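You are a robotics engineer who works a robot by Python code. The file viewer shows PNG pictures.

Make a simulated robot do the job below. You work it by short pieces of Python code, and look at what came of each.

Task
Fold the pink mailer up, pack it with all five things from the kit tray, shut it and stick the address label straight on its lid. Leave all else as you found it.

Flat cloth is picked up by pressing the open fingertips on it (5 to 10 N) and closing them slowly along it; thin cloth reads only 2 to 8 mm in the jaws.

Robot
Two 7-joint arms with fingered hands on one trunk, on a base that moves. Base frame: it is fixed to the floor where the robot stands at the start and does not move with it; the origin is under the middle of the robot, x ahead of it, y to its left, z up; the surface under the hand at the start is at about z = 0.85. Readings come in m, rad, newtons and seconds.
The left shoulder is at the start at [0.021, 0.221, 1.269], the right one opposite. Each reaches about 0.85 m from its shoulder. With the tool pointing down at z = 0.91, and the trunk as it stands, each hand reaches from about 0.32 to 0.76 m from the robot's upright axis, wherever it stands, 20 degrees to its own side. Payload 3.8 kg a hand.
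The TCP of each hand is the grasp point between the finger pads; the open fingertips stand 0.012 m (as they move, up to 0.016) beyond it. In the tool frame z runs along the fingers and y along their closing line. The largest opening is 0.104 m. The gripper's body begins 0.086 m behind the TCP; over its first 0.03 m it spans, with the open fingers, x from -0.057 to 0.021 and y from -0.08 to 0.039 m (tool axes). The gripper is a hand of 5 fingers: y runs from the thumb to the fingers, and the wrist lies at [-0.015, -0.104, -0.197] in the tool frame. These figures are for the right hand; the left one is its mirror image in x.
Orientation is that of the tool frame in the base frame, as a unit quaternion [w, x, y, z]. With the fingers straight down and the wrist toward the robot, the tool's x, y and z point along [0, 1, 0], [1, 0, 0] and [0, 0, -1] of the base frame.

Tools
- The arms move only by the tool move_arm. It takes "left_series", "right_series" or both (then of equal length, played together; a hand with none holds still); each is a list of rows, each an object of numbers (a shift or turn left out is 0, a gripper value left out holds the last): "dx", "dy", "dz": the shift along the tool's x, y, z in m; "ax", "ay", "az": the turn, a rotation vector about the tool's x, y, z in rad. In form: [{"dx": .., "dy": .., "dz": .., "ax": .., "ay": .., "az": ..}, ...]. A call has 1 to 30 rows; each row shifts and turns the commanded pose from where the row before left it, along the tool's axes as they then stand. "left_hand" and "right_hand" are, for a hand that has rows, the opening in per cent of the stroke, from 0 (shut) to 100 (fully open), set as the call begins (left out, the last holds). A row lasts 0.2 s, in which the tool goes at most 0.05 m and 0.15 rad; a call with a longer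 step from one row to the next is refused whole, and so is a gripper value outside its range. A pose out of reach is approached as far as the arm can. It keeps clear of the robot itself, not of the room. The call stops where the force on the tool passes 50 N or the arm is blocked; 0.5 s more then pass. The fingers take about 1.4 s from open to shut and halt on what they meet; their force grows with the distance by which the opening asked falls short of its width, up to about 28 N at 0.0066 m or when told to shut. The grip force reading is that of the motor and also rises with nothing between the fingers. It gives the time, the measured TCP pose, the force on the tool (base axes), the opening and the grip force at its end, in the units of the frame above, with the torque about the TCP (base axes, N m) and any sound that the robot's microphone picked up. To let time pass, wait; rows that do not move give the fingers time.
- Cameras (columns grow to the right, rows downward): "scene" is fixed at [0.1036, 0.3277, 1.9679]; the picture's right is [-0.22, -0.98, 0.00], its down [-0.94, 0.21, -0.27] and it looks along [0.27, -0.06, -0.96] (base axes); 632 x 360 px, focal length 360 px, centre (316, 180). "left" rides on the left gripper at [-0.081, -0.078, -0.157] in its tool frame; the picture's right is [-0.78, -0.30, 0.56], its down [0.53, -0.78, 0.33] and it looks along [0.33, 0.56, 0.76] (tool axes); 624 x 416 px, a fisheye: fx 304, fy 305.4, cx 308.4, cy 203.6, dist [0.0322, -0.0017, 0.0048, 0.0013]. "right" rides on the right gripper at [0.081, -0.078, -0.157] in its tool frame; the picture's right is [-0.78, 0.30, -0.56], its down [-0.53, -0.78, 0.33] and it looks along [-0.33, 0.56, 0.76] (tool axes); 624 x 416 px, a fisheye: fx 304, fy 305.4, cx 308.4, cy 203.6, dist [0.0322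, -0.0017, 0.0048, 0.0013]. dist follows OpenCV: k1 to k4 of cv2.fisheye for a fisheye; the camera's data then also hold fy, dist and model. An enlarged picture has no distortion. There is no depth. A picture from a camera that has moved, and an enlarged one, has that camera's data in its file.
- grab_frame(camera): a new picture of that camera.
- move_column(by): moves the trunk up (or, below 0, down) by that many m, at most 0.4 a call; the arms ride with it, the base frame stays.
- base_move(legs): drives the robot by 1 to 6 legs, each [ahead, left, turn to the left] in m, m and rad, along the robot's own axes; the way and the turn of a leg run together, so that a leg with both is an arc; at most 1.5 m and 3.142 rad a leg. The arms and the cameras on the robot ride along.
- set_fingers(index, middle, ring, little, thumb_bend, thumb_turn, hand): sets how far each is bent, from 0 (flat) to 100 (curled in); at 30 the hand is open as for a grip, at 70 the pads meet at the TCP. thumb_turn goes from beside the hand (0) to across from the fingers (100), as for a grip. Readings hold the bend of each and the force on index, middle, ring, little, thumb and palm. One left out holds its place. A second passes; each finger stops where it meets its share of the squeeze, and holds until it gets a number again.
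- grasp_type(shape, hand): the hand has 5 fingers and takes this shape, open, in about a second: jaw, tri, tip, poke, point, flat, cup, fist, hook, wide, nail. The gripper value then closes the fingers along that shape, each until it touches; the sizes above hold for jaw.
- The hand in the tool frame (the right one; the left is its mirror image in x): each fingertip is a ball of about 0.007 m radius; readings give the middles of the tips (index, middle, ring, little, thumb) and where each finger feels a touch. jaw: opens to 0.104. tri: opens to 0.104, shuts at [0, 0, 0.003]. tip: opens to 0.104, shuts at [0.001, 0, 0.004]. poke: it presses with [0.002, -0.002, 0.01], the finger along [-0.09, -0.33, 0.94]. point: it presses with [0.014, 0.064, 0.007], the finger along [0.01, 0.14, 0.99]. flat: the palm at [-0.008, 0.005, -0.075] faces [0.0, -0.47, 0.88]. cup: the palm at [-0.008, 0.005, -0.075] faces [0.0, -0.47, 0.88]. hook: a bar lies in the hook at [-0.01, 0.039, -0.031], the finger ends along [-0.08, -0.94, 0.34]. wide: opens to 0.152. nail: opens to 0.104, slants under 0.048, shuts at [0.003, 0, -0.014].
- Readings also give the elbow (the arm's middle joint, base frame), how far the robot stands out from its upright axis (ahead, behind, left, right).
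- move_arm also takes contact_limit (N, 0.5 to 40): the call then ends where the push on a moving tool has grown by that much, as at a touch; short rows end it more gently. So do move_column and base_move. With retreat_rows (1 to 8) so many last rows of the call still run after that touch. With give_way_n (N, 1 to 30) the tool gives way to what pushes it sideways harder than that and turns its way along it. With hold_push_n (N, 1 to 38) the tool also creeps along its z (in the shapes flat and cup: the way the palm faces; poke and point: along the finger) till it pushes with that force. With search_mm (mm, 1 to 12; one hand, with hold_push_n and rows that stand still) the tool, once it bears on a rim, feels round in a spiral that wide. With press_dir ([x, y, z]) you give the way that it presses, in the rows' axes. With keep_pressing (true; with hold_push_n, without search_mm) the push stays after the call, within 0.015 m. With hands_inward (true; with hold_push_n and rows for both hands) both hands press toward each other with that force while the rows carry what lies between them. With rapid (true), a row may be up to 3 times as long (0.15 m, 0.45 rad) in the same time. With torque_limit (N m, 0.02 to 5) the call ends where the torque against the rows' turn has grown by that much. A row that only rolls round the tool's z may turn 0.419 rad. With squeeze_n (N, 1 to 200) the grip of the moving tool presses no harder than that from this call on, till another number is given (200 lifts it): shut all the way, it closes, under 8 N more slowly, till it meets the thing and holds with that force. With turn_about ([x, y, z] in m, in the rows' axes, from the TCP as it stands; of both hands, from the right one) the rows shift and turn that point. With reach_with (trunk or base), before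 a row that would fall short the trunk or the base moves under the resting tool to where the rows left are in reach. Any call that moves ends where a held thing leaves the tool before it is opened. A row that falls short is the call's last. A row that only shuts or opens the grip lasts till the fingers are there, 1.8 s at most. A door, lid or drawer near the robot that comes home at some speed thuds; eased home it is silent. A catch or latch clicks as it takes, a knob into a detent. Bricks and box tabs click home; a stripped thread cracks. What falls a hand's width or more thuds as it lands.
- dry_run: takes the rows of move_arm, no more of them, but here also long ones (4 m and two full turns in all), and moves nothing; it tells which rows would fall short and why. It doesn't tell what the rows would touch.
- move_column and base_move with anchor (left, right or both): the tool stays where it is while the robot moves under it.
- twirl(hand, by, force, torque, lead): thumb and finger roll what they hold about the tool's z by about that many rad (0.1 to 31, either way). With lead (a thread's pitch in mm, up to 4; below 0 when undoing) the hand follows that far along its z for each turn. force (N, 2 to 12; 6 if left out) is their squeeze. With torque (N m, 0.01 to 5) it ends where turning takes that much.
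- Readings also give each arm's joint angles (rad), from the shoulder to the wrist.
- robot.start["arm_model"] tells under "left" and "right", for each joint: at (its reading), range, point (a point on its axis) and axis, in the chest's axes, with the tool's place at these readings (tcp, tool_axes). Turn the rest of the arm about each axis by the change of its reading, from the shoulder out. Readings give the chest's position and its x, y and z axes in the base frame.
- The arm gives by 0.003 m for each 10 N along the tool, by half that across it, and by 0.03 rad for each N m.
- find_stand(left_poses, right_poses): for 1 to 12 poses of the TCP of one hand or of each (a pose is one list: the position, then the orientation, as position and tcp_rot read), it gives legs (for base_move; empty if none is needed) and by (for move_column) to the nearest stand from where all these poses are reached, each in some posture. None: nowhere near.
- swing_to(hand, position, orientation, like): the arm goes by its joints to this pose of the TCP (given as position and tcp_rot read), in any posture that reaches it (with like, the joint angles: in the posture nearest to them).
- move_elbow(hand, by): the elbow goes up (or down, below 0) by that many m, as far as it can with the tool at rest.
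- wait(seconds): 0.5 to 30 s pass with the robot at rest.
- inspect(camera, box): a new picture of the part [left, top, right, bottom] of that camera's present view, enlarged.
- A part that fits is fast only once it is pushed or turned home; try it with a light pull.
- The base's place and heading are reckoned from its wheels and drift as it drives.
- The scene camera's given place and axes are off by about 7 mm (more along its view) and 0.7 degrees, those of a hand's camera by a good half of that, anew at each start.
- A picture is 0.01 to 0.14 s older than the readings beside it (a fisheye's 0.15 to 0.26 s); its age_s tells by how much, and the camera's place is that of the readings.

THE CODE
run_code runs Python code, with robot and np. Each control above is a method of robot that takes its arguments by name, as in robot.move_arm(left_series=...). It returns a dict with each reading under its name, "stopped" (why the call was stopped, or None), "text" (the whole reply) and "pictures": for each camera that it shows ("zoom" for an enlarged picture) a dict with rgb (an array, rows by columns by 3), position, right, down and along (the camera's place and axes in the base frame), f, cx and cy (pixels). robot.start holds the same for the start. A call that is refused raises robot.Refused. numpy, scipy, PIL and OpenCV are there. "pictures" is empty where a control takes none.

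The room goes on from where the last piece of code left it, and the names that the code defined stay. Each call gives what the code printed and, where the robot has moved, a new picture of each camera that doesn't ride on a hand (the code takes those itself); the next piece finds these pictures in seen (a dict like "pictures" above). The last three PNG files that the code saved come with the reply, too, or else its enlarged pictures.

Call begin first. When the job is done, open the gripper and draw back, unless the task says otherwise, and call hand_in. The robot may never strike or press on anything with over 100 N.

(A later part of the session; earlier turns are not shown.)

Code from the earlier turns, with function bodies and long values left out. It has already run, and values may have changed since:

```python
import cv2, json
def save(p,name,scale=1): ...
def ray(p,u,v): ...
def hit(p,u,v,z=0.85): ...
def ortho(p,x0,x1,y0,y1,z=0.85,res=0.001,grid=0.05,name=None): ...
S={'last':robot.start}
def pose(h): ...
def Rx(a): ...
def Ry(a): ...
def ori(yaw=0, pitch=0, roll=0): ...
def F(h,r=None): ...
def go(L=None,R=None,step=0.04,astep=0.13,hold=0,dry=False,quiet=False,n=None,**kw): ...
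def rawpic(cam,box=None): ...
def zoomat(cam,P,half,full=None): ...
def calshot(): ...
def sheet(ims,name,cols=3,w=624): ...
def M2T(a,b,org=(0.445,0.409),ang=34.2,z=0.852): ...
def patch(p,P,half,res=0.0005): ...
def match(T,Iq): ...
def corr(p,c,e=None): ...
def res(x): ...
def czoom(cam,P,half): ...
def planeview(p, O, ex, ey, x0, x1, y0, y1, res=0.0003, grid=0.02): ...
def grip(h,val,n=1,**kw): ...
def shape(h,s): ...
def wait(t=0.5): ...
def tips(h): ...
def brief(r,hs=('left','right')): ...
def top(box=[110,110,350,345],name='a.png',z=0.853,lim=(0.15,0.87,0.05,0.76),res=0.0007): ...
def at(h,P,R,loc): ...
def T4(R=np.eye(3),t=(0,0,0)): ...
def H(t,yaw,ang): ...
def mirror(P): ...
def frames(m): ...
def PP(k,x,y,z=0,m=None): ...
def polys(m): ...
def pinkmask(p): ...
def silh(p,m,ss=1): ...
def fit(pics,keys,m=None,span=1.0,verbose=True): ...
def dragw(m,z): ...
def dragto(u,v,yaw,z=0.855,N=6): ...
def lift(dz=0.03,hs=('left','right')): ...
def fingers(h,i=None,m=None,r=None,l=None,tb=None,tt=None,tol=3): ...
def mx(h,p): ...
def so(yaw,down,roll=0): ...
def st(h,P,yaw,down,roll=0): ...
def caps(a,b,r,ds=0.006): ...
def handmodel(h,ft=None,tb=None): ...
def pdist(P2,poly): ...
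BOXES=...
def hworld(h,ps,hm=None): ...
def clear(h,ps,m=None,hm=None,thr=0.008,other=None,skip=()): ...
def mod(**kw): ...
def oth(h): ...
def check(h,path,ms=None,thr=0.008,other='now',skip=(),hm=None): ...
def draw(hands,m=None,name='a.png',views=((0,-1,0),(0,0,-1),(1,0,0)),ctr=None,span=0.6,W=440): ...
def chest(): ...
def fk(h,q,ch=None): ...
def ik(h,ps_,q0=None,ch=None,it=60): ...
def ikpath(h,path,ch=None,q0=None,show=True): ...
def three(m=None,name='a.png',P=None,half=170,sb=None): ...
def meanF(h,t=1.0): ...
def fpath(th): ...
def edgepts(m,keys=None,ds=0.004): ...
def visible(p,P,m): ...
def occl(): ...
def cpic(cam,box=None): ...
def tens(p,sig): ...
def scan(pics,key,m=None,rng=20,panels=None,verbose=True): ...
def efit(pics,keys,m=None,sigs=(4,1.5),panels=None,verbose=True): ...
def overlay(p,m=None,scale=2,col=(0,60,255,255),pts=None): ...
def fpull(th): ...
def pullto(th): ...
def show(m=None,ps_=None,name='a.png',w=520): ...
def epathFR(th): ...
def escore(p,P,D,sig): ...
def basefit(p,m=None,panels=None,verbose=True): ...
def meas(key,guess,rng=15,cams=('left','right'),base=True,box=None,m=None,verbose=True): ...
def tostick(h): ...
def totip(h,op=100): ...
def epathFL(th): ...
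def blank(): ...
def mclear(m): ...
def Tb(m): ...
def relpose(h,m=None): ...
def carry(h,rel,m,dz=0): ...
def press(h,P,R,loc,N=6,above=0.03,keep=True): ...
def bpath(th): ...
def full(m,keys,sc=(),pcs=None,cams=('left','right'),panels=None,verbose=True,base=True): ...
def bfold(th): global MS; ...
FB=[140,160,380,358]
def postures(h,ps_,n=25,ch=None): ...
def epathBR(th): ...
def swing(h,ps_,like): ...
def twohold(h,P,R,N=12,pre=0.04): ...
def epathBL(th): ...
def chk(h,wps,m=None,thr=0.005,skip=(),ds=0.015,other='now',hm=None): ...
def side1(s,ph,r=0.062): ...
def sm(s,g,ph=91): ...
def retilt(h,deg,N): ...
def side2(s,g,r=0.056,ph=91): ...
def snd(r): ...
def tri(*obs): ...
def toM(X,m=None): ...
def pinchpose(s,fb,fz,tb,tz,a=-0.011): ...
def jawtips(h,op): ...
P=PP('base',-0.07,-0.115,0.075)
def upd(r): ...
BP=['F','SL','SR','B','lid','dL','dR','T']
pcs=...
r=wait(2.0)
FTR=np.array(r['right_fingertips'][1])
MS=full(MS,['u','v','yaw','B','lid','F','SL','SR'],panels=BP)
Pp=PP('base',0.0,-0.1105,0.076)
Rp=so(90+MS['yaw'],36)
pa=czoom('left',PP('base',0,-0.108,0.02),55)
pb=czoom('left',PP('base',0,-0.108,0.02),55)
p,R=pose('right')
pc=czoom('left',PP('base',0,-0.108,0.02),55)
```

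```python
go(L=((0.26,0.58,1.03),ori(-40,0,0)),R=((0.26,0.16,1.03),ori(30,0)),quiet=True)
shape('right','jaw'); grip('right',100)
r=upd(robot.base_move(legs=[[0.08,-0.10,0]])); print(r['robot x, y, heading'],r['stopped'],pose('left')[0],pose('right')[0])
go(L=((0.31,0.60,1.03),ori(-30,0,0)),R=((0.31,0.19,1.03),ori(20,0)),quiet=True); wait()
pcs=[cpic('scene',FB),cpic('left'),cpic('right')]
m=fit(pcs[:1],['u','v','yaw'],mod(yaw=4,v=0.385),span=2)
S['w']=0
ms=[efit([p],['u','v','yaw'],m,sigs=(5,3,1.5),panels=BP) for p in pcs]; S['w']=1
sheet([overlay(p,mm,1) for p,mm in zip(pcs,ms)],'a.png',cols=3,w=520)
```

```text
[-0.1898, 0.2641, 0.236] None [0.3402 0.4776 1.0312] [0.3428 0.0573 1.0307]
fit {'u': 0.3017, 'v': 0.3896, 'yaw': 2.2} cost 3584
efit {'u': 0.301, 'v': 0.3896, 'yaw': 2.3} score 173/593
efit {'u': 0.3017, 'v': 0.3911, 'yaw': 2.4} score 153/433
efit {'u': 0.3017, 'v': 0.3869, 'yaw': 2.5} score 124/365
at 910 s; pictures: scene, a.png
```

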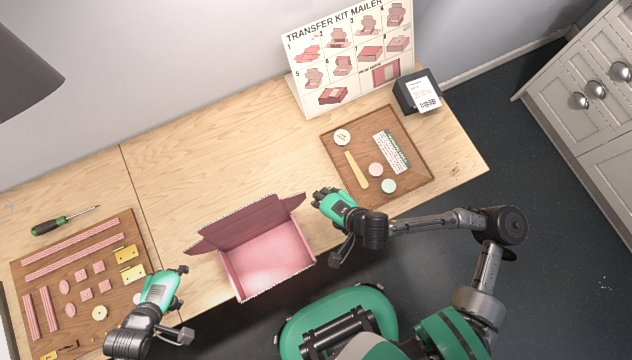

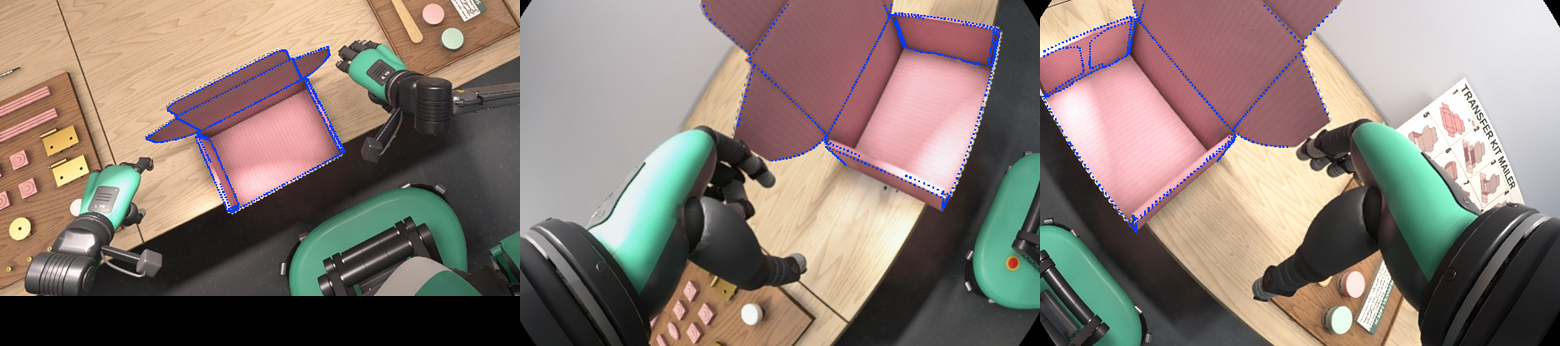

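```python
MS=full(ms[0],['u','v','yaw','B','lid','F','SL','SR'],pcs=pcs,panels=BP)
ptop=cpic('scene',[315,100,440,215])
w=((0.44,-0.16,1.03),ori(0,0,0)); chk('right',[w]); go(R=w,quiet=True); wait()
pa=czoom('right',(0.44,-0.04,0.87),125)
w=((0.36,0.10,0.99),ori(-75,25,0)); chk('right',[((0.36,0.02,1.05),ori(-20,0)),w]); t=go(R=[((0.36,0.02,1.05),ori(-20,0)),w],dry=True)
ortho(ptop,0.27,0.62,-0.23,0.11,z=0.88,res=0.0005,name='a.png'); save(pa,'b.png',1.6); print(pa['position'])
```

```text
efit {'u': 0.3004, 'v': 0.3889, 'yaw': 2.3, 'B': 86.4, 'lid': -1.3, 'F': 86.3, 'SL': 87.6, 'SR': 89.5} score 652/1956
chk right clear
chk right {'T:cam': (4, 1)}
DRY every row is in reach
[ 0.3631 -0.0838  1.1892]
at 916 s; pictures: scene, a.png, b.png
```

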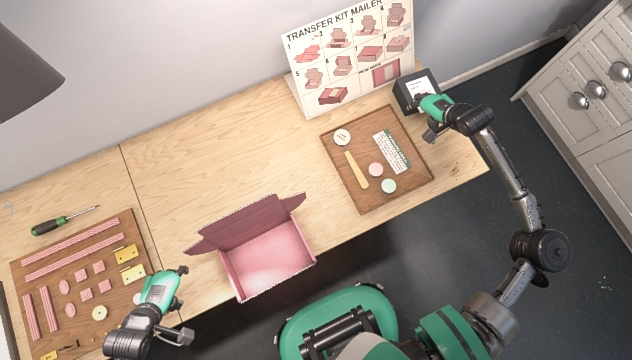

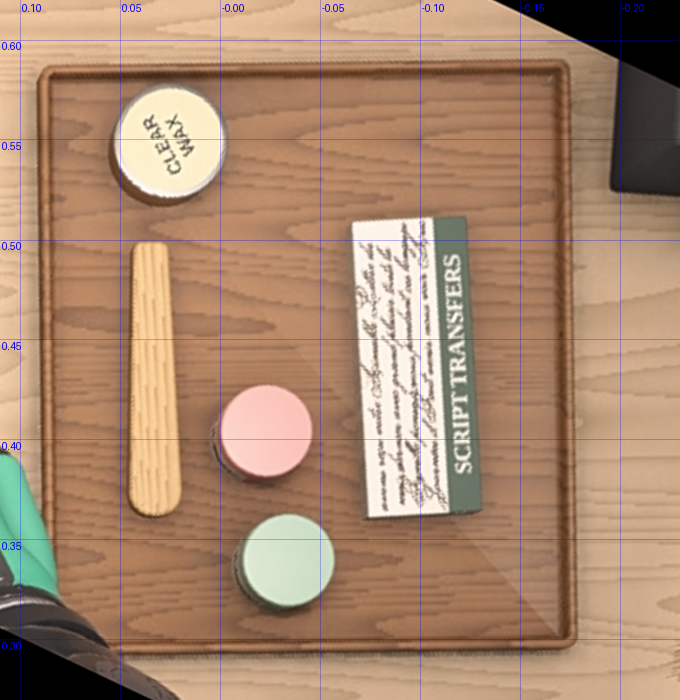

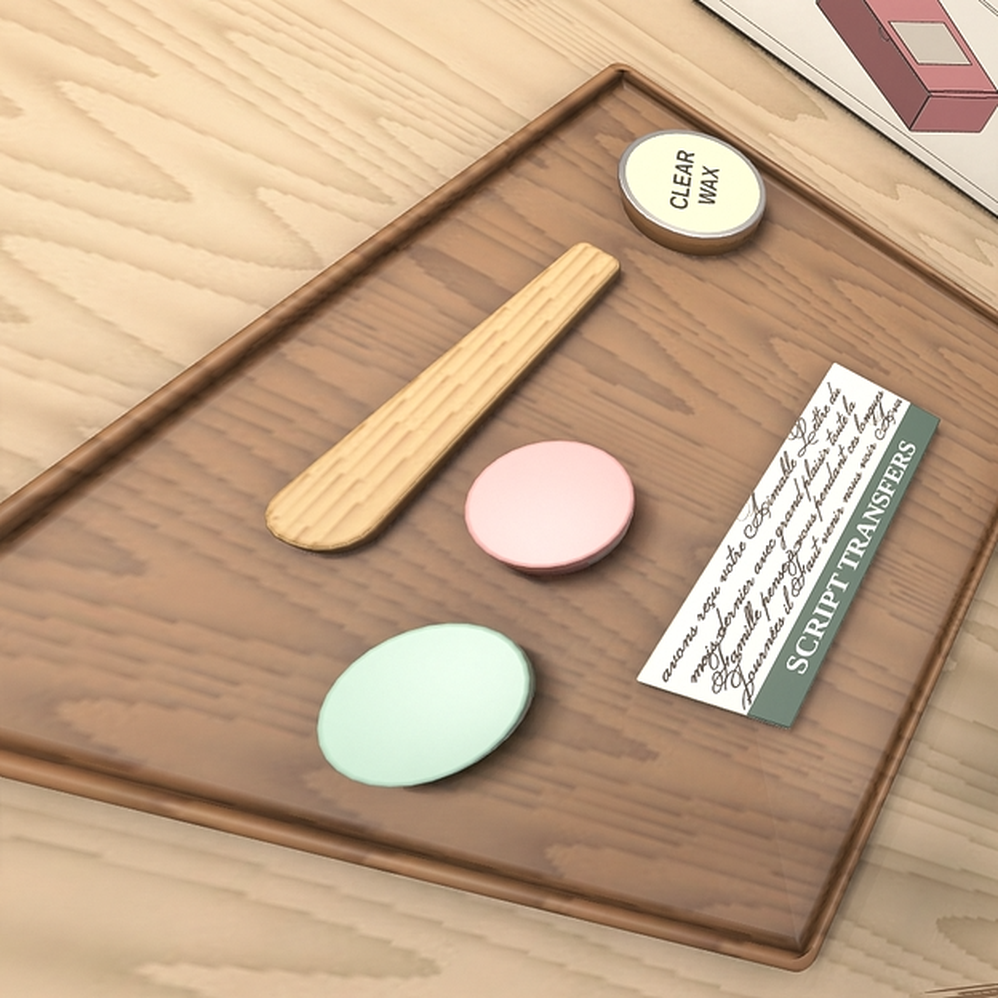

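```python
w=((0.31,-0.19,0.95),ori(10,40,0)); chk('right',[w]); t=go(R=w,dry=True)
go(R=w,quiet=True); wait()
pb=czoom('right',(0.43,-0.03,0.87),100); save(pb,'a.png',1.6); print(pb['position'])
```

```text
chk right clear
DRY every row is in reach
[ 0.1362 -0.1408  1.0202]
at 920 s; pictures: scene, a.png
```

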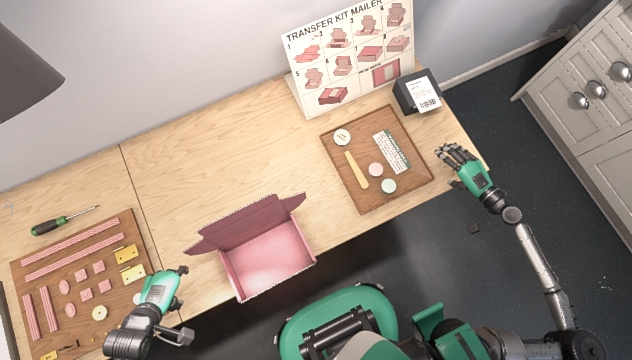

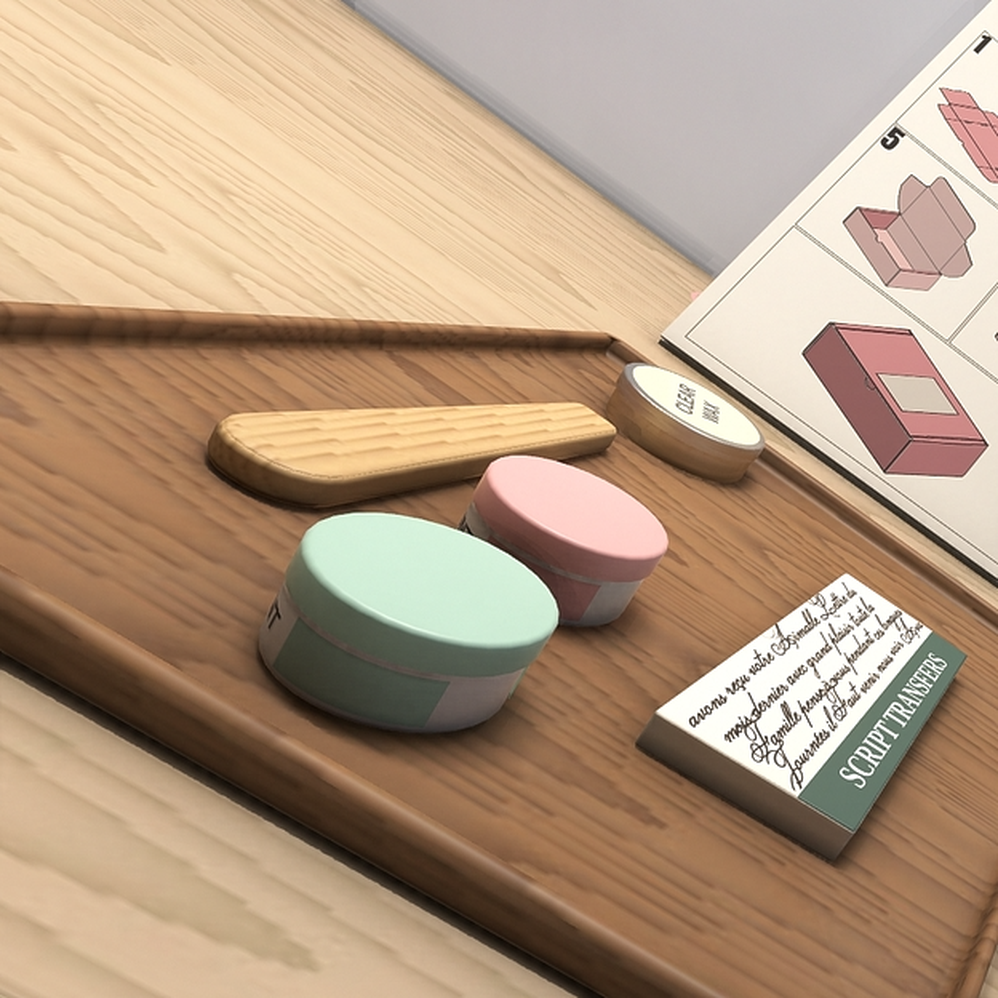

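```python
def px(u,v,s=1.6): return ((u+0.5)/s-0.5,(v+0.5)/s-0.5)
pairs={'pack_nl':((637,680),(657,712)),'pack_nr':((790,728),(853,832)),'pack_fl':((835,362),(845,573)),'pack_fr':((941,416),(967,651)),
'green':((424,704),(429,573)),'pink':((549,504),(578,507)),'tin':((693,182),(696,404)),'st_far':((600,255),(598,413)),'st_near':((296,543),(256,455))}
PT={}
for k,(a,b) in pairs.items():
    X,e=tri((pa,px(*a)),(pb,px(*b))); PT[k]=X; print(k,np.round(X,4),e)
def vert(p,uv,X):
    # height of the pixel's ray where it passes the upright through X
    d=ray(p,*uv); o=p['position']; t=((X-o)[:2]@d[:2])/(d[:2]@d[:2]); return (o+t*d)[2]
print('floor',vert(pb,px(634,746),PT['pack_nl']),vert(pb,px(835,860),PT['pack_nr']))
print('stick',[np.round(hit(pa,*px(*q),z=0.8675),4) for q in ((267,508),(375,528),(575,243),(620,268),(296,543),(600,255))])
print('green r',np.linalg.norm(hit(pa,*px(318,735),z=PT['green'][2])-PT['green']),'tin r',np.linalg.norm(hit(pa,*px(618,170),z=PT['tin'][2])-PT['tin']))
print('stick side',vert(pb,px(318,506),hit(pb,*px(330,478),z=0.8675)))
blank()
```

```text
pack_nl [ 0.3679 -0.0797  0.8663] [0.6, 0.6]
pack_nr [ 0.3712 -0.1369  0.866 ] [0.5, 0.5]
pack_fl [ 0.518  -0.0711  0.8658] [0.4, 0.4]
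pack_fr [ 0.5216 -0.1279  0.8673] [0.5, 0.5]
green [ 0.3422 -0.0329  0.8816] [0.2, 0.2]
pink [ 0.4071 -0.0224  0.8808] [0.6, 0.6]
tin [0.5558 0.0236 0.8739] [0.5, 0.5]
st_far [0.5046 0.0299 0.8665] [0.0, 0.0]
st_near [0.3696 0.0271 0.8644] [0.7, 0.7]
floor 0.8544162242965002 0.8559627804348816
stick [array([0.375 , 0.0392, 0.8675]), array([0.381 , 0.0145, 0.8675]), array([0.5032, 0.039 , 0.8675]), array([0.5036, 0.021 , 0.8675]), array([0.3692, 0.0267, 0.8675]), array([0.5042, 0.0296, 0.8675])]
green r 0.02113961097571111 tin r 0.02816783155670271
stick side 0.8591295880066366
at 920 s; pictures: a.png
```

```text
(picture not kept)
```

```python
go(R=((0.36,-0.05,1.03),ori(20,0)),quiet=True)
go(L=((0.28,0.60,1.02),ori(-70,0,0)),quiet=True)
shape('left','jaw'); grip('left',40); wait(1.5)
MS.update(rL=90,IL=90)
Pg=PP('base',-0.018,0.116,0.045); Rg=ori(MS['yaw']-90,0)
w=[(Pg+[0,0,0.09],Rg),(Pg,Rg)]
if chk('left',w,thr=0.004):
    go(L=w,step=0.02,quiet=True); grip('left',0,squeeze_n=10); r=wait(0.8); brief(r,['left'])
    rel=relpose('left'); tgt=mod(u=0.35,v=0.375,yaw=0)
    go(L=[carry('left',rel,tgt,0.001)],step=0.006,hold=2)
    grip('left',40); wait(0.8); p,R=pose('left'); go(L=[(p+[0,0,0.09],None),((0.27,0.62,1.03),ori(-45,0))],step=0.02,quiet=True); wait()
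    FB=[150,130,380,340]
    MS=full(tgt,['u','v','yaw','B','lid','F'],panels=BP); show()
```

```text
chk left clear
t=935.1  L p=[0.2779 0.5029 0.8984] F=[-0.3 -0.4  0.5] gap=0.0053 ff=[5.1, 2.0, 1.7, 0.4, 9.3, 0.1] |  {'left_mean force': [-0.39, -0.12, -0.01], 'left_touch': [[-0.0061, 0.0025, 0.0042], [0.0104, 0.003, 0.0026], [0.0271, -0.0004, 0.0017], [0.0409, -0.0007, -0.0122], [-0.0002, -0.0075, 0.0035]], 'right_mean force': [-0.38, -0.37, -0.03]}
t=937.6  L p=[0.3325 0.4888 0.8981] F=[ 0.1 -0.6  0.6] gap=0.0041 ff=[5.7, 1.9, 1.7, 0.3, 9.4, 0.0] |  {'left_mean force': [-0.03, 0.17, -0.17], 'left_touch': [[-0.006, 0.0031, 0.0038], [0.011, 0.001, 0.0031], [0.0269, -0.0007, 0.0005], None, [0.0004, -0.0067, 0.0029]], 'right_mean force': [0.42, 0.56, 0.17]}
efit {'u': 0.3628, 'v': 0.3788, 'yaw': 6.2, 'B': 87.3, 'lid': -1.9, 'F': 86.0} score 607/1668
at 944 s; pictures: scene, a.png
```

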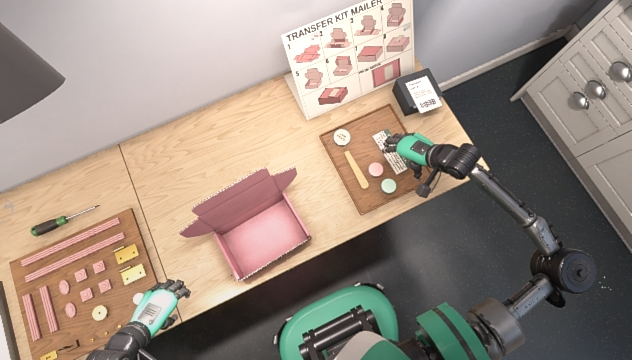

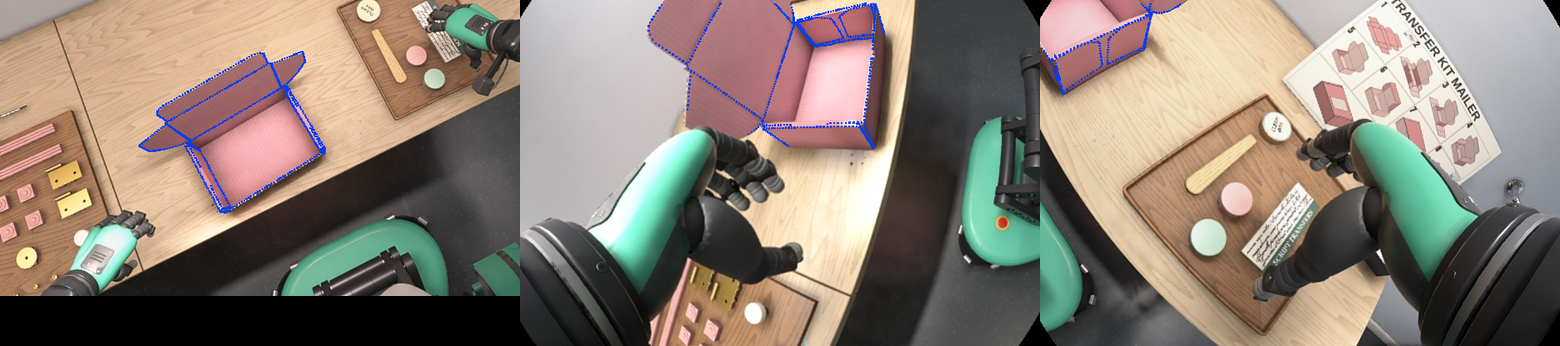

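```python
go(L=((0.22,0.68,1.04),ori(-20,0)),R=((0.37,-0.12,1.03),ori(0,0)),quiet=True)
r=upd(robot.base_move(legs=[[0.07,-0.04,0]])); print(r['robot x, y, heading'],r['stopped'],pose('left')[0],pose('right')[0])
shape('right','tri'); grip('right',62); r=wait(1.5); print(r['right_fingertips'],r['right_finger_gap'])
pcs=[cpic('scene',FB),cpic('left'),cpic('right')]
S['w']=0
ms=[efit([p],['u','v','yaw'],MS,sigs=(3,1.5),panels=BP) for p in pcs[:2]]; S['w']=1
pa=czoom('right',(0.44,-0.04,0.87),135)
I=ortho(pa,0.29,0.62,-0.19,0.10,z=0.881,res=0.0005,grid=0.05); I2=ortho(pa,0.29,0.62,-0.19,0.10,z=0.866,res=0.0005,grid=0.05)
sheet([I,I2],'a.png',cols=2,w=580)
```

```text
[-0.1153, 0.2402, 0.234] None [0.2892 0.6365 1.0397] [ 0.4401 -0.1622  1.0287]
[[0.0094, 0.0394, 0.0039], [-0.0093, 0.0388, 0.0045], [-0.0252, -0.0068, -0.0552], [-0.0363, -0.0087, -0.0627], [0.0, -0.0398, 0.0038]] 0.0632
efit {'u': 0.3616, 'v': 0.3787, 'yaw': 6.2} score 185/593
efit {'u': 0.3652, 'v': 0.3782, 'yaw': 6.4} score 127/343
at 952 s; pictures: scene, a.png
```

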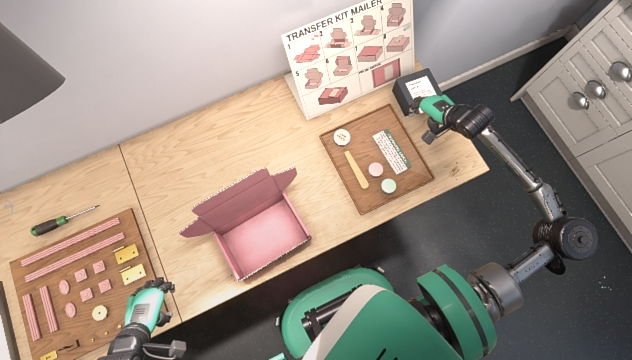

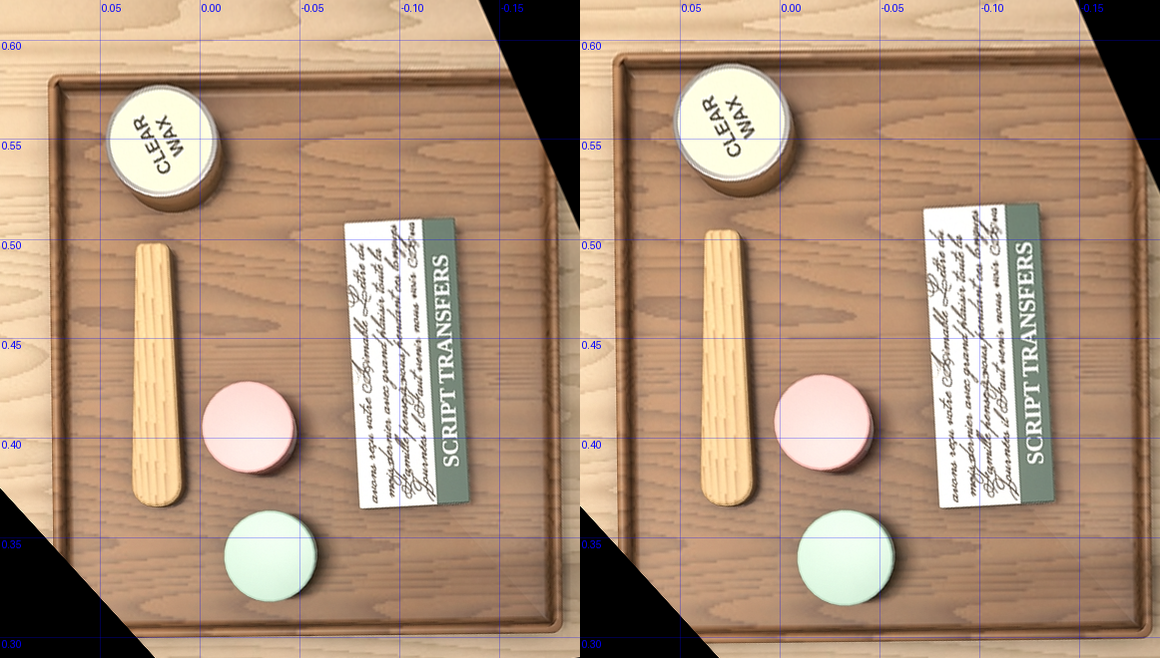

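```python
MS.update(u=0.3635,v=0.3785,yaw=6.3)
BOXES.pop('kit',None); BOXES['trayK']=((0.297,-0.18,0.85),(0.595,0.085,0.8555))
def ingrip(h): r=S['last']; return r[h+'_finger_gap'],r[h+'_finger forces']
def pick(c,ztip,yaw,op,sq=10,zup=1.0,h='right'):
    R=ori(yaw); ft=np.array(S['last'][h+'_fingertips']); dz=ft[[0,1,4],2].max()
    P=np.array([c[0],c[1],ztip+dz]); w=[(np.r_[P[:2],zup],R),(P+[0,0,0.035],R)]
    grip(h,op)
    if not chk(h,w+[(P,R)],skip=('trayK','table')): return False
    t=go(R=w+[(P,R)],dry=True,quiet=True)
    if 'every' not in t: print(t); return False
    go(R=w,quiet=True); wait(); p,_=pose(h)
    r=go(R=(P,R),step=0.005,contact_limit=4,quiet=True); print('down',np.round(pose(h)[0]-P,4))
    pa=cpic(h)
    grip(h,0,squeeze_n=sq); wait(0.8); print('grip',ingrip(h),np.round(F(h),1))
    p,R=pose(h); go(R=(p+[0,0,0.03],R),step=0.006,quiet=True); go(R=(np.r_[p[:2],zup],R),step=0.025,quiet=True)
    print('lifted',ingrip(h),np.round(meanF(h,0.8),2)); S['pickz']=p[2]
    sheet([pa,cpic(h)],'a.png',cols=2,w=624); return True
pick((0.3410,-0.0352),0.871,90,58)
```

```text
chk right clear
down [ 0.0012  0.0006 -0.0005]
grip (0.0385, [4.9, 4.1, 0.0, 0.0, 9.6, 0.0]) [-0.3 -0.5  0. ]
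lifted (0.0384, [4.6, 4.1, 0.1, 0.0, 9.3, 0.0]) [ 0.02 -0.1  -0.56]
at 965 s; pictures: scene, a.png
```

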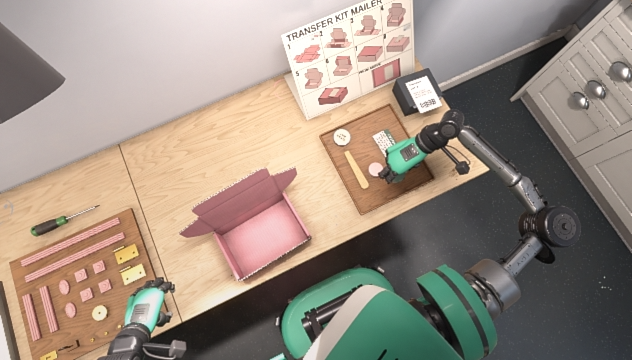

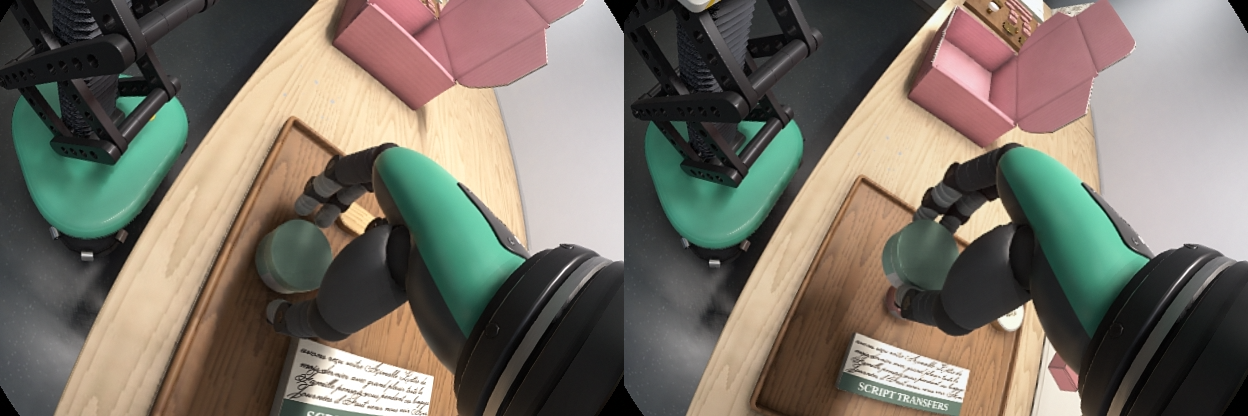

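```python
def place(a,b,zfloor,op,zsrc=0.8555,yawoff=0,zup=1.0,h='right',off=(0,0)):
    R=ori(MS['yaw']+yawoff); P=PP('base',a,b); P[2]=S['pickz']-zsrc+zfloor; P[:2]-=(R@np.array([off[0],off[1],0]))[:2]
    p0,R0_=pose(h)
    w=[(np.array([0.34,0.12,zup]),ori(40)),(np.r_[P[:2]-[0.02,0],zup],R),(np.r_[P[:2],0.955],R),(P+[0,0,0.012],R)]
    ft=np.array(S['last'][h+'_fingertips']); g=(op*0.00104-S['last'][h+'_finger_gap'])/2; ft2=ft.copy(); ft2[:4,1]+=np.where(ft[:4,2]>-0.03,g,0); ft2[4,1]-=g
    print(clear(h,(P,R),None,handmodel(h,ft2),0.008,skip=('table',)))
    if not chk(h,w,thr=0.004): return False
    t=go(R=w+[(P,R)],dry=True,quiet=True)
    if 'every' not in t: print(t); return False
    go(R=w[:2],step=0.03,astep=0.1,quiet=True); go(R=w[2:],step=0.015,quiet=True); wait(); print('over',ingrip(h),np.round(pose(h)[0]-w[-1][0],4))
    import io,contextlib
    with contextlib.redirect_stdout(io.StringIO()): r=go(R=(P-[0,0,0.004],R),step=0.003,contact_limit=2,quiet=True)
    print('set',r['stopped'] is not None,np.round(pose(h)[0]-P,4),np.round(F(h),1))
    grip(h,op); wait(0.6); print('open',ingrip(h))
    p,R=pose(h); go(R=[(p+[0,0,0.04],R),(p+[-0.005,0,0.09],R),(np.r_[p[:2]-[0.03,0.02],zup],R)],step=0.012,quiet=True); wait()
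    pcs=[cpic('scene',[205,185,325,290]),czoom('right',PP('base',0,0,0.01),130)]; sheet(pcs,'a.png',cols=2,w=560); return True
place(0.006,0.061,0.853,53)
```

```text
{'base:T3': 7}
chk right clear
over (0.0371, [5.3, 4.2, 0.0, 0.0, 8.7, 0.0]) [-0.0002  0.     -0.0014]
set True [-0.0003  0.0008 -0.0011] [-0.9 -0.4 -0.5]
open (0.0546, [0.0, 0.1, 0.0, 0.0, 0.0, 0.0])
at 980 s; pictures: scene, a.png
```

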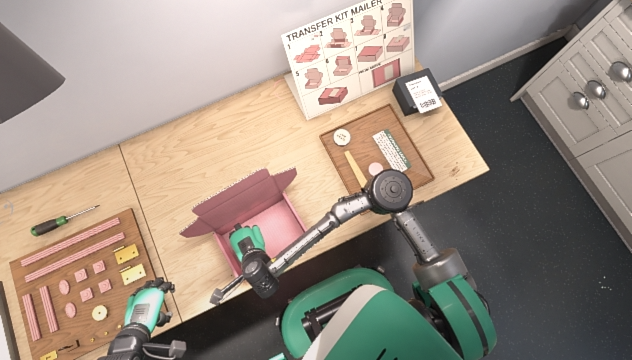

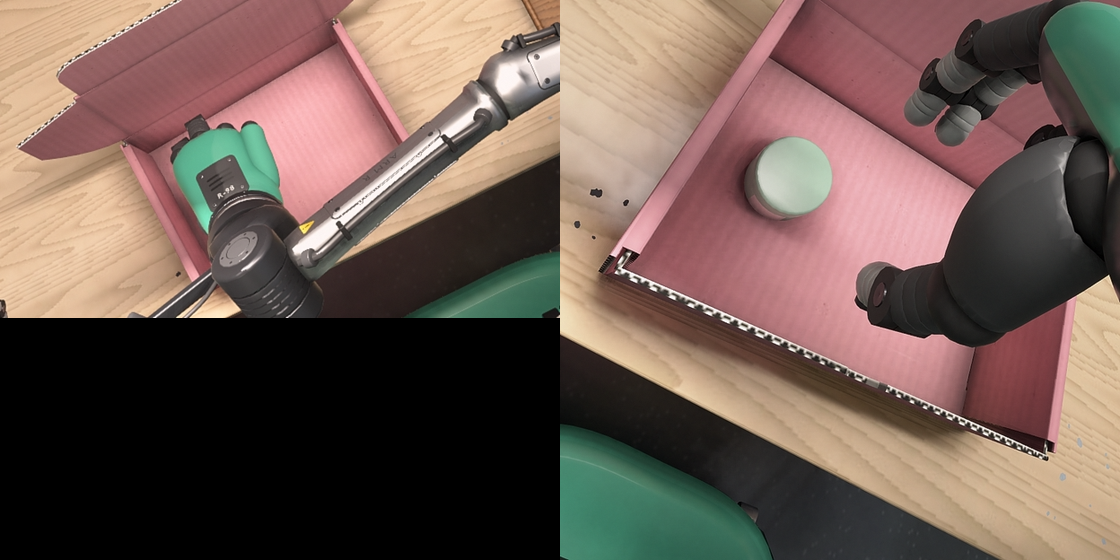

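```python
def back(): 
    w=[(np.array([0.33,0.13,1.0]),ori(40))]; chk('right',w); go(R=w,step=0.04,quiet=True)
back()
pick((0.553,0.0215),0.8655,88,68)
```

```text
chk right clear
chk right clear
down [-0.0003 -0.0024 -0.0007]
grip (0.0507, [4.8, 4.9, 0.0, 0.0, 10.2, 0.1]) [ 0.1 -0.4 -0.3]
lifted (0.0501, [5.0, 5.1, 0.0, 0.0, 9.8, 0.1]) [ 0.07 -0.06 -0.37]
at 995 s; pictures: scene, a.png
```

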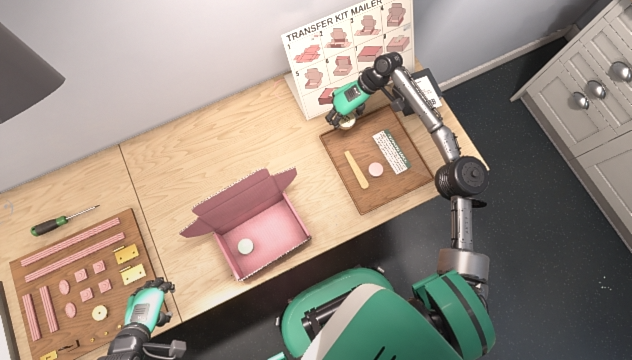

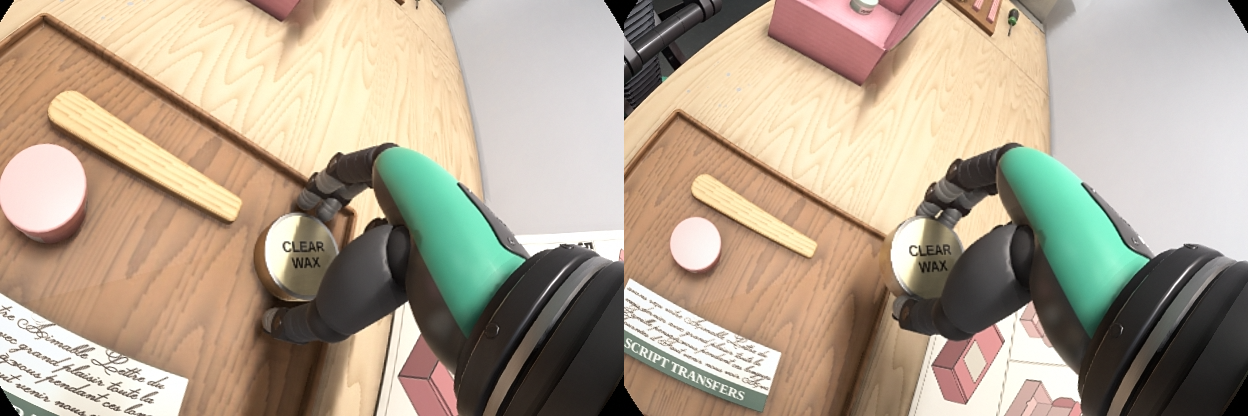

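```python
ps=cpic('scene',[205,185,325,290]); im=np.asarray(ps['rgb']).astype(float)
mk=(im[...,1]>im[...,0]-4)&(im[...,1]>im[...,2]+6)&(im.sum(-1)>450)
n,lb,stt,cen=cv2.connectedComponentsWithStats(mk.astype('uint8')); i=1+stt[1:,4].argmax(); g=toM(hit(ps,*cen[i],z=0.879)); print(stt[i],g)
MS=basefit(ps,MS,panels=BP)
if abs(g[1]-0.061)<0.012: place(0.004,g[1]-0.0565,0.853,63)
```

```text
[ 224  185   52   51 2097] [0.0011 0.0621 0.027 ]
efit {'u': 0.3616, 'v': 0.3783, 'yaw': 6.4} score 147/475
{'base:I3': 3, 'base:M3': 2, 'base:T3': 2}
chk right clear
over (0.0493, [4.8, 5.4, 0.1, 0.0, 9.6, 0.0]) [-0.0007 -0.0008  0.0003]
set True [-0.0005  0.0004  0.0002] [ 0.9  0.5 -0.2]
open (0.0664, [0.0, 0.0, 0.0, 0.1, 0.0, 0.0])
at 1010 s; pictures: scene, a.png
```

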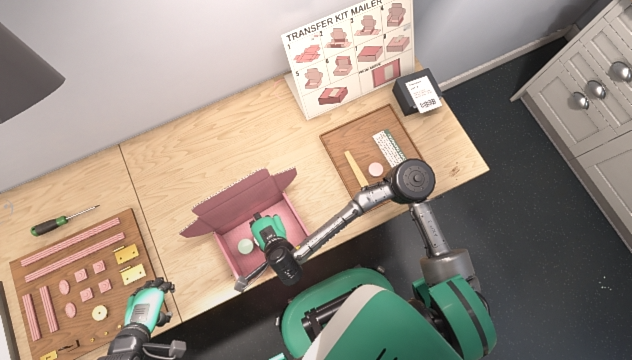

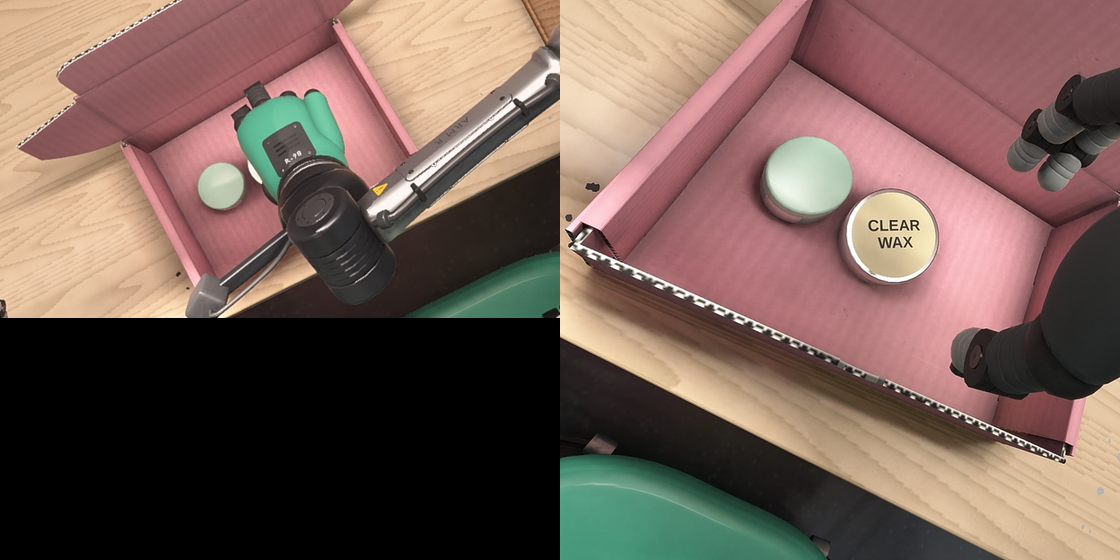

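```python
pz=czoom('right',PP('base',0,0,0.01),130); t=toM(hit(pz,(892-560)*624/560,233*624/560,z=0.872)); print('tin at',t)
back()
if pick((0.4058,-0.0238),0.871,10,58) and 0.034<S['last']['right_finger_gap']<0.045:
    place(0.003,t[1]-0.0555,0.853,53)
```

```text
tin at [0.0032 0.0042 0.02  ]
chk right clear
chk right clear
down [-0.0003 -0.0006  0.    ]
grip (0.0366, [4.7, 5.0, 0.0, 0.0, 9.3, 0.0]) [-0.1  0.3 -0.3]
lifted (0.0374, [4.9, 5.0, 0.0, 0.0, 9.6, 0.1]) [ 0.06  0.05 -0.35]
{}
chk right clear
over (0.0359, [4.5, 4.5, 0.1, 0.1, 9.0, 0.1]) [ 0.0001 -0.0013  0.    ]
set True [ 0.0017 -0.001   0.0016] [ 0.4 -0.3 -1.3]
open (0.0557, [0.0, 0.0, 0.0, 0.0, 0.0, 0.0])
at 1035 s; pictures: scene, a.png
```

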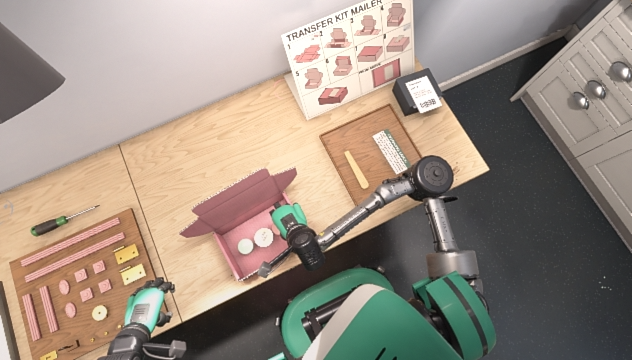

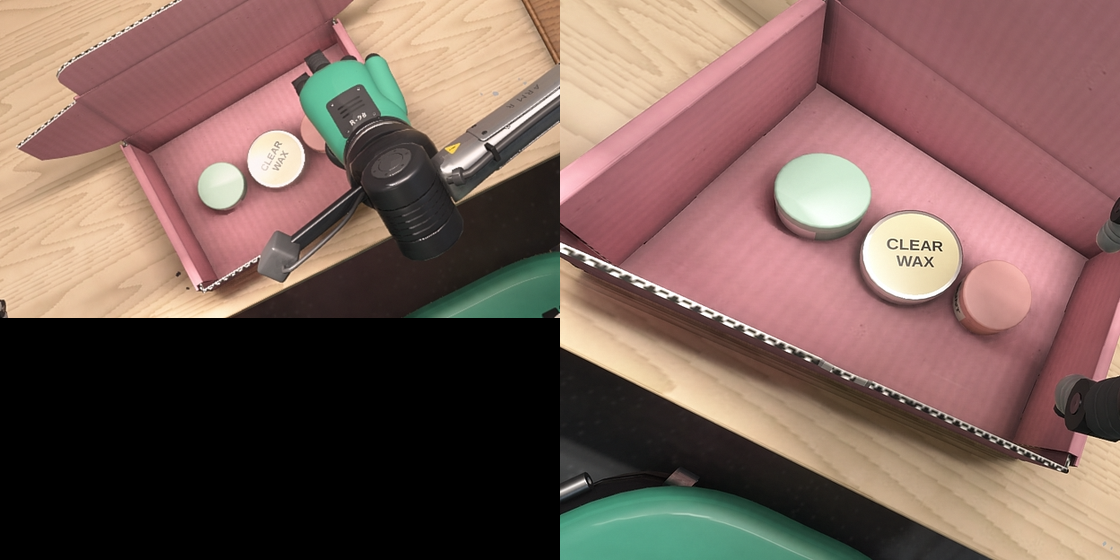

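```python
back()
pick((0.4418,-0.1045),0.8632,93.3,70,sq=12)
```

```text
chk right clear
chk right clear
down [0.001  0.0016 0.    ]
grip (0.0514, [5.5, 6.4, 0.0, 0.0, 11.9, 0.0]) [ 0.6  1.7 -0.8]
lifted (0.0509, [5.6, 6.3, 0.0, 0.1, 11.8, 0.1]) [ 0.03 -0.25 -0.08]
at 1049 s; pictures: scene, a.png
```

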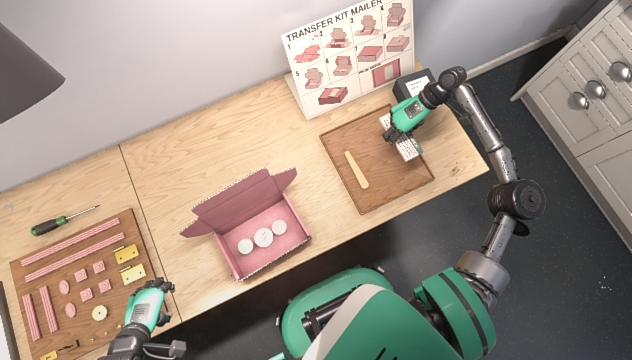

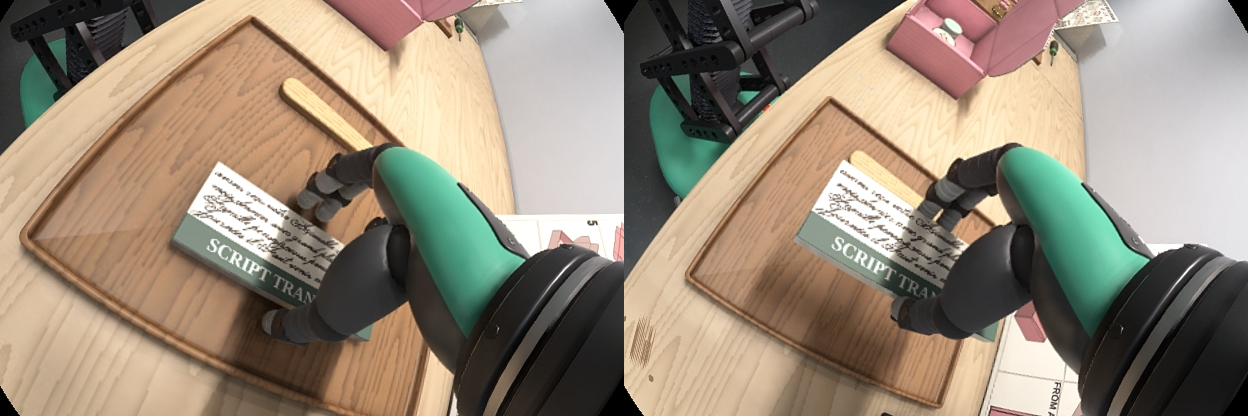

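```python
place(0.003,0.003,0.8792,65)
```

```text
{}
chk right clear
over (0.0505, [5.0, 6.6, 0.0, 0.0, 11.6, 0.1]) [ 0.001  -0.0003 -0.0017]
set True [-0.0007 -0.0014  0.0005] [ 0.7 -0.2  0.1]
open (0.0687, [0.1, 0.1, 0.0, 0.0, 0.1, 0.0])
at 1063 s; pictures: scene, a.png
```

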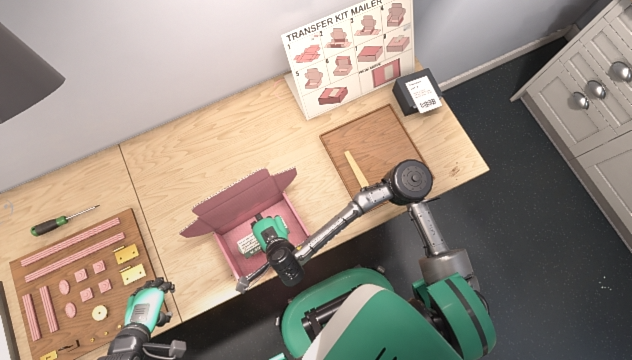

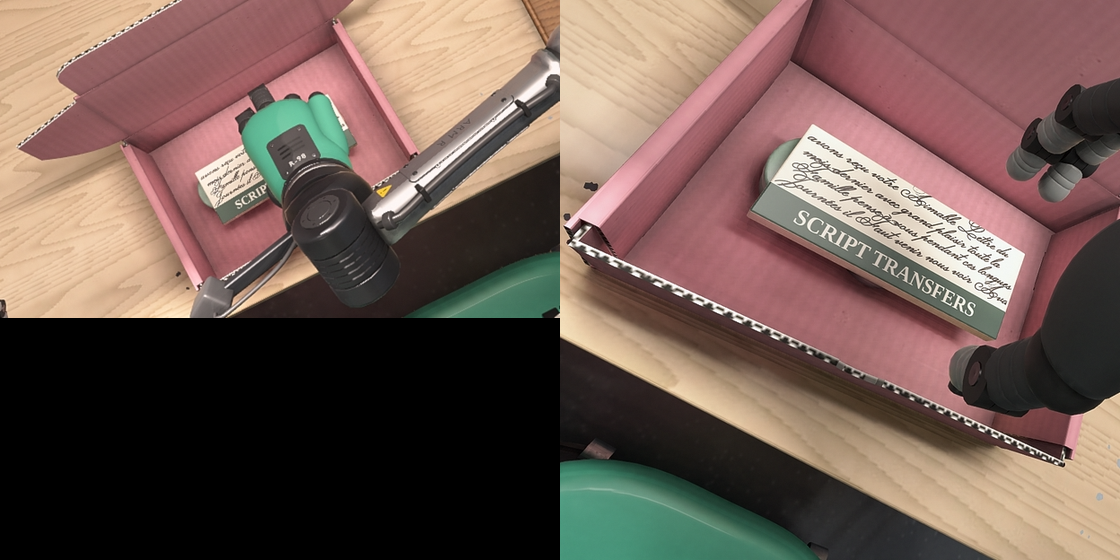

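```python
back()
pick((0.432,0.0283),0.8626,91,38,sq=8)
```

```text
chk right clear
chk right clear
down [0.0003 0.     0.001 ]
grip (0.0202, [3.7, 3.3, 0.0, 0.0, 9.5, 0.0]) [-0.3 -0.9  2.3]
lifted (0.0184, [4.0, 3.9, 0.1, 0.0, 7.8, 0.0]) [-0.06 -0.38 -0.31]
at 1076 s; pictures: scene, a.png
```

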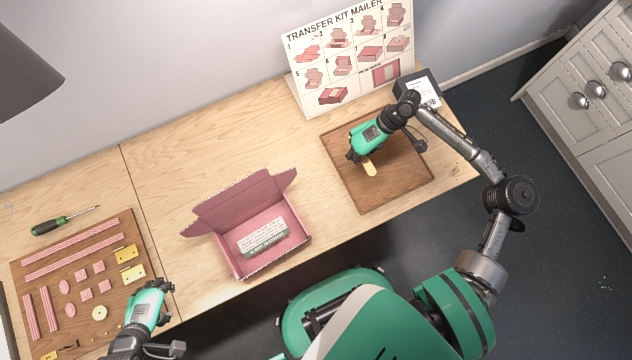

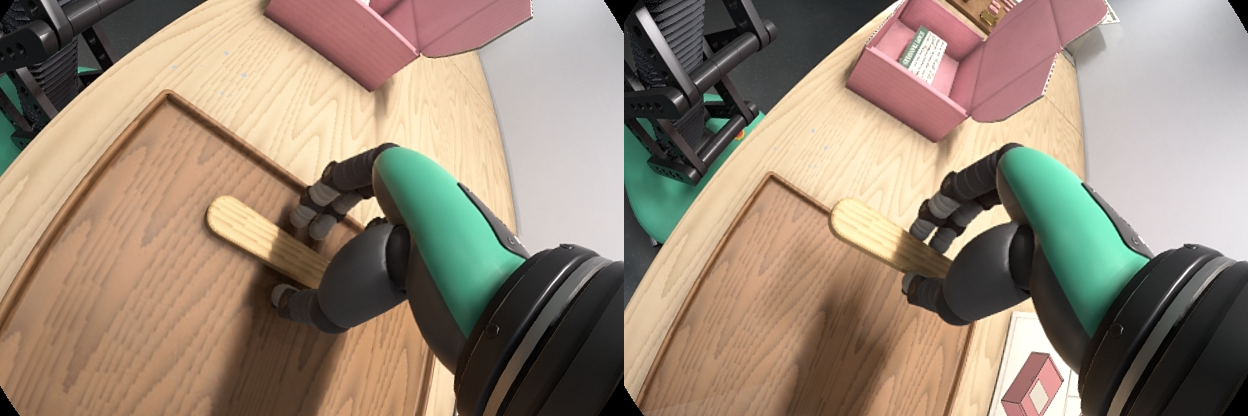

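```python
place(0.004,0.006,0.8902,34)
```

```text
{}
chk right clear
over (0.0163, [3.9, 3.8, 0.0, 0.0, 7.5, 0.0]) [-0.0005 -0.0009  0.0003]
set True [-0.0001  0.0006  0.0017] [ 0.3 -0.6  1. ]
open (0.0362, [0.1, 0.0, 0.0, 0.1, 0.1, 0.0])
at 1089 s; pictures: scene, a.png
```

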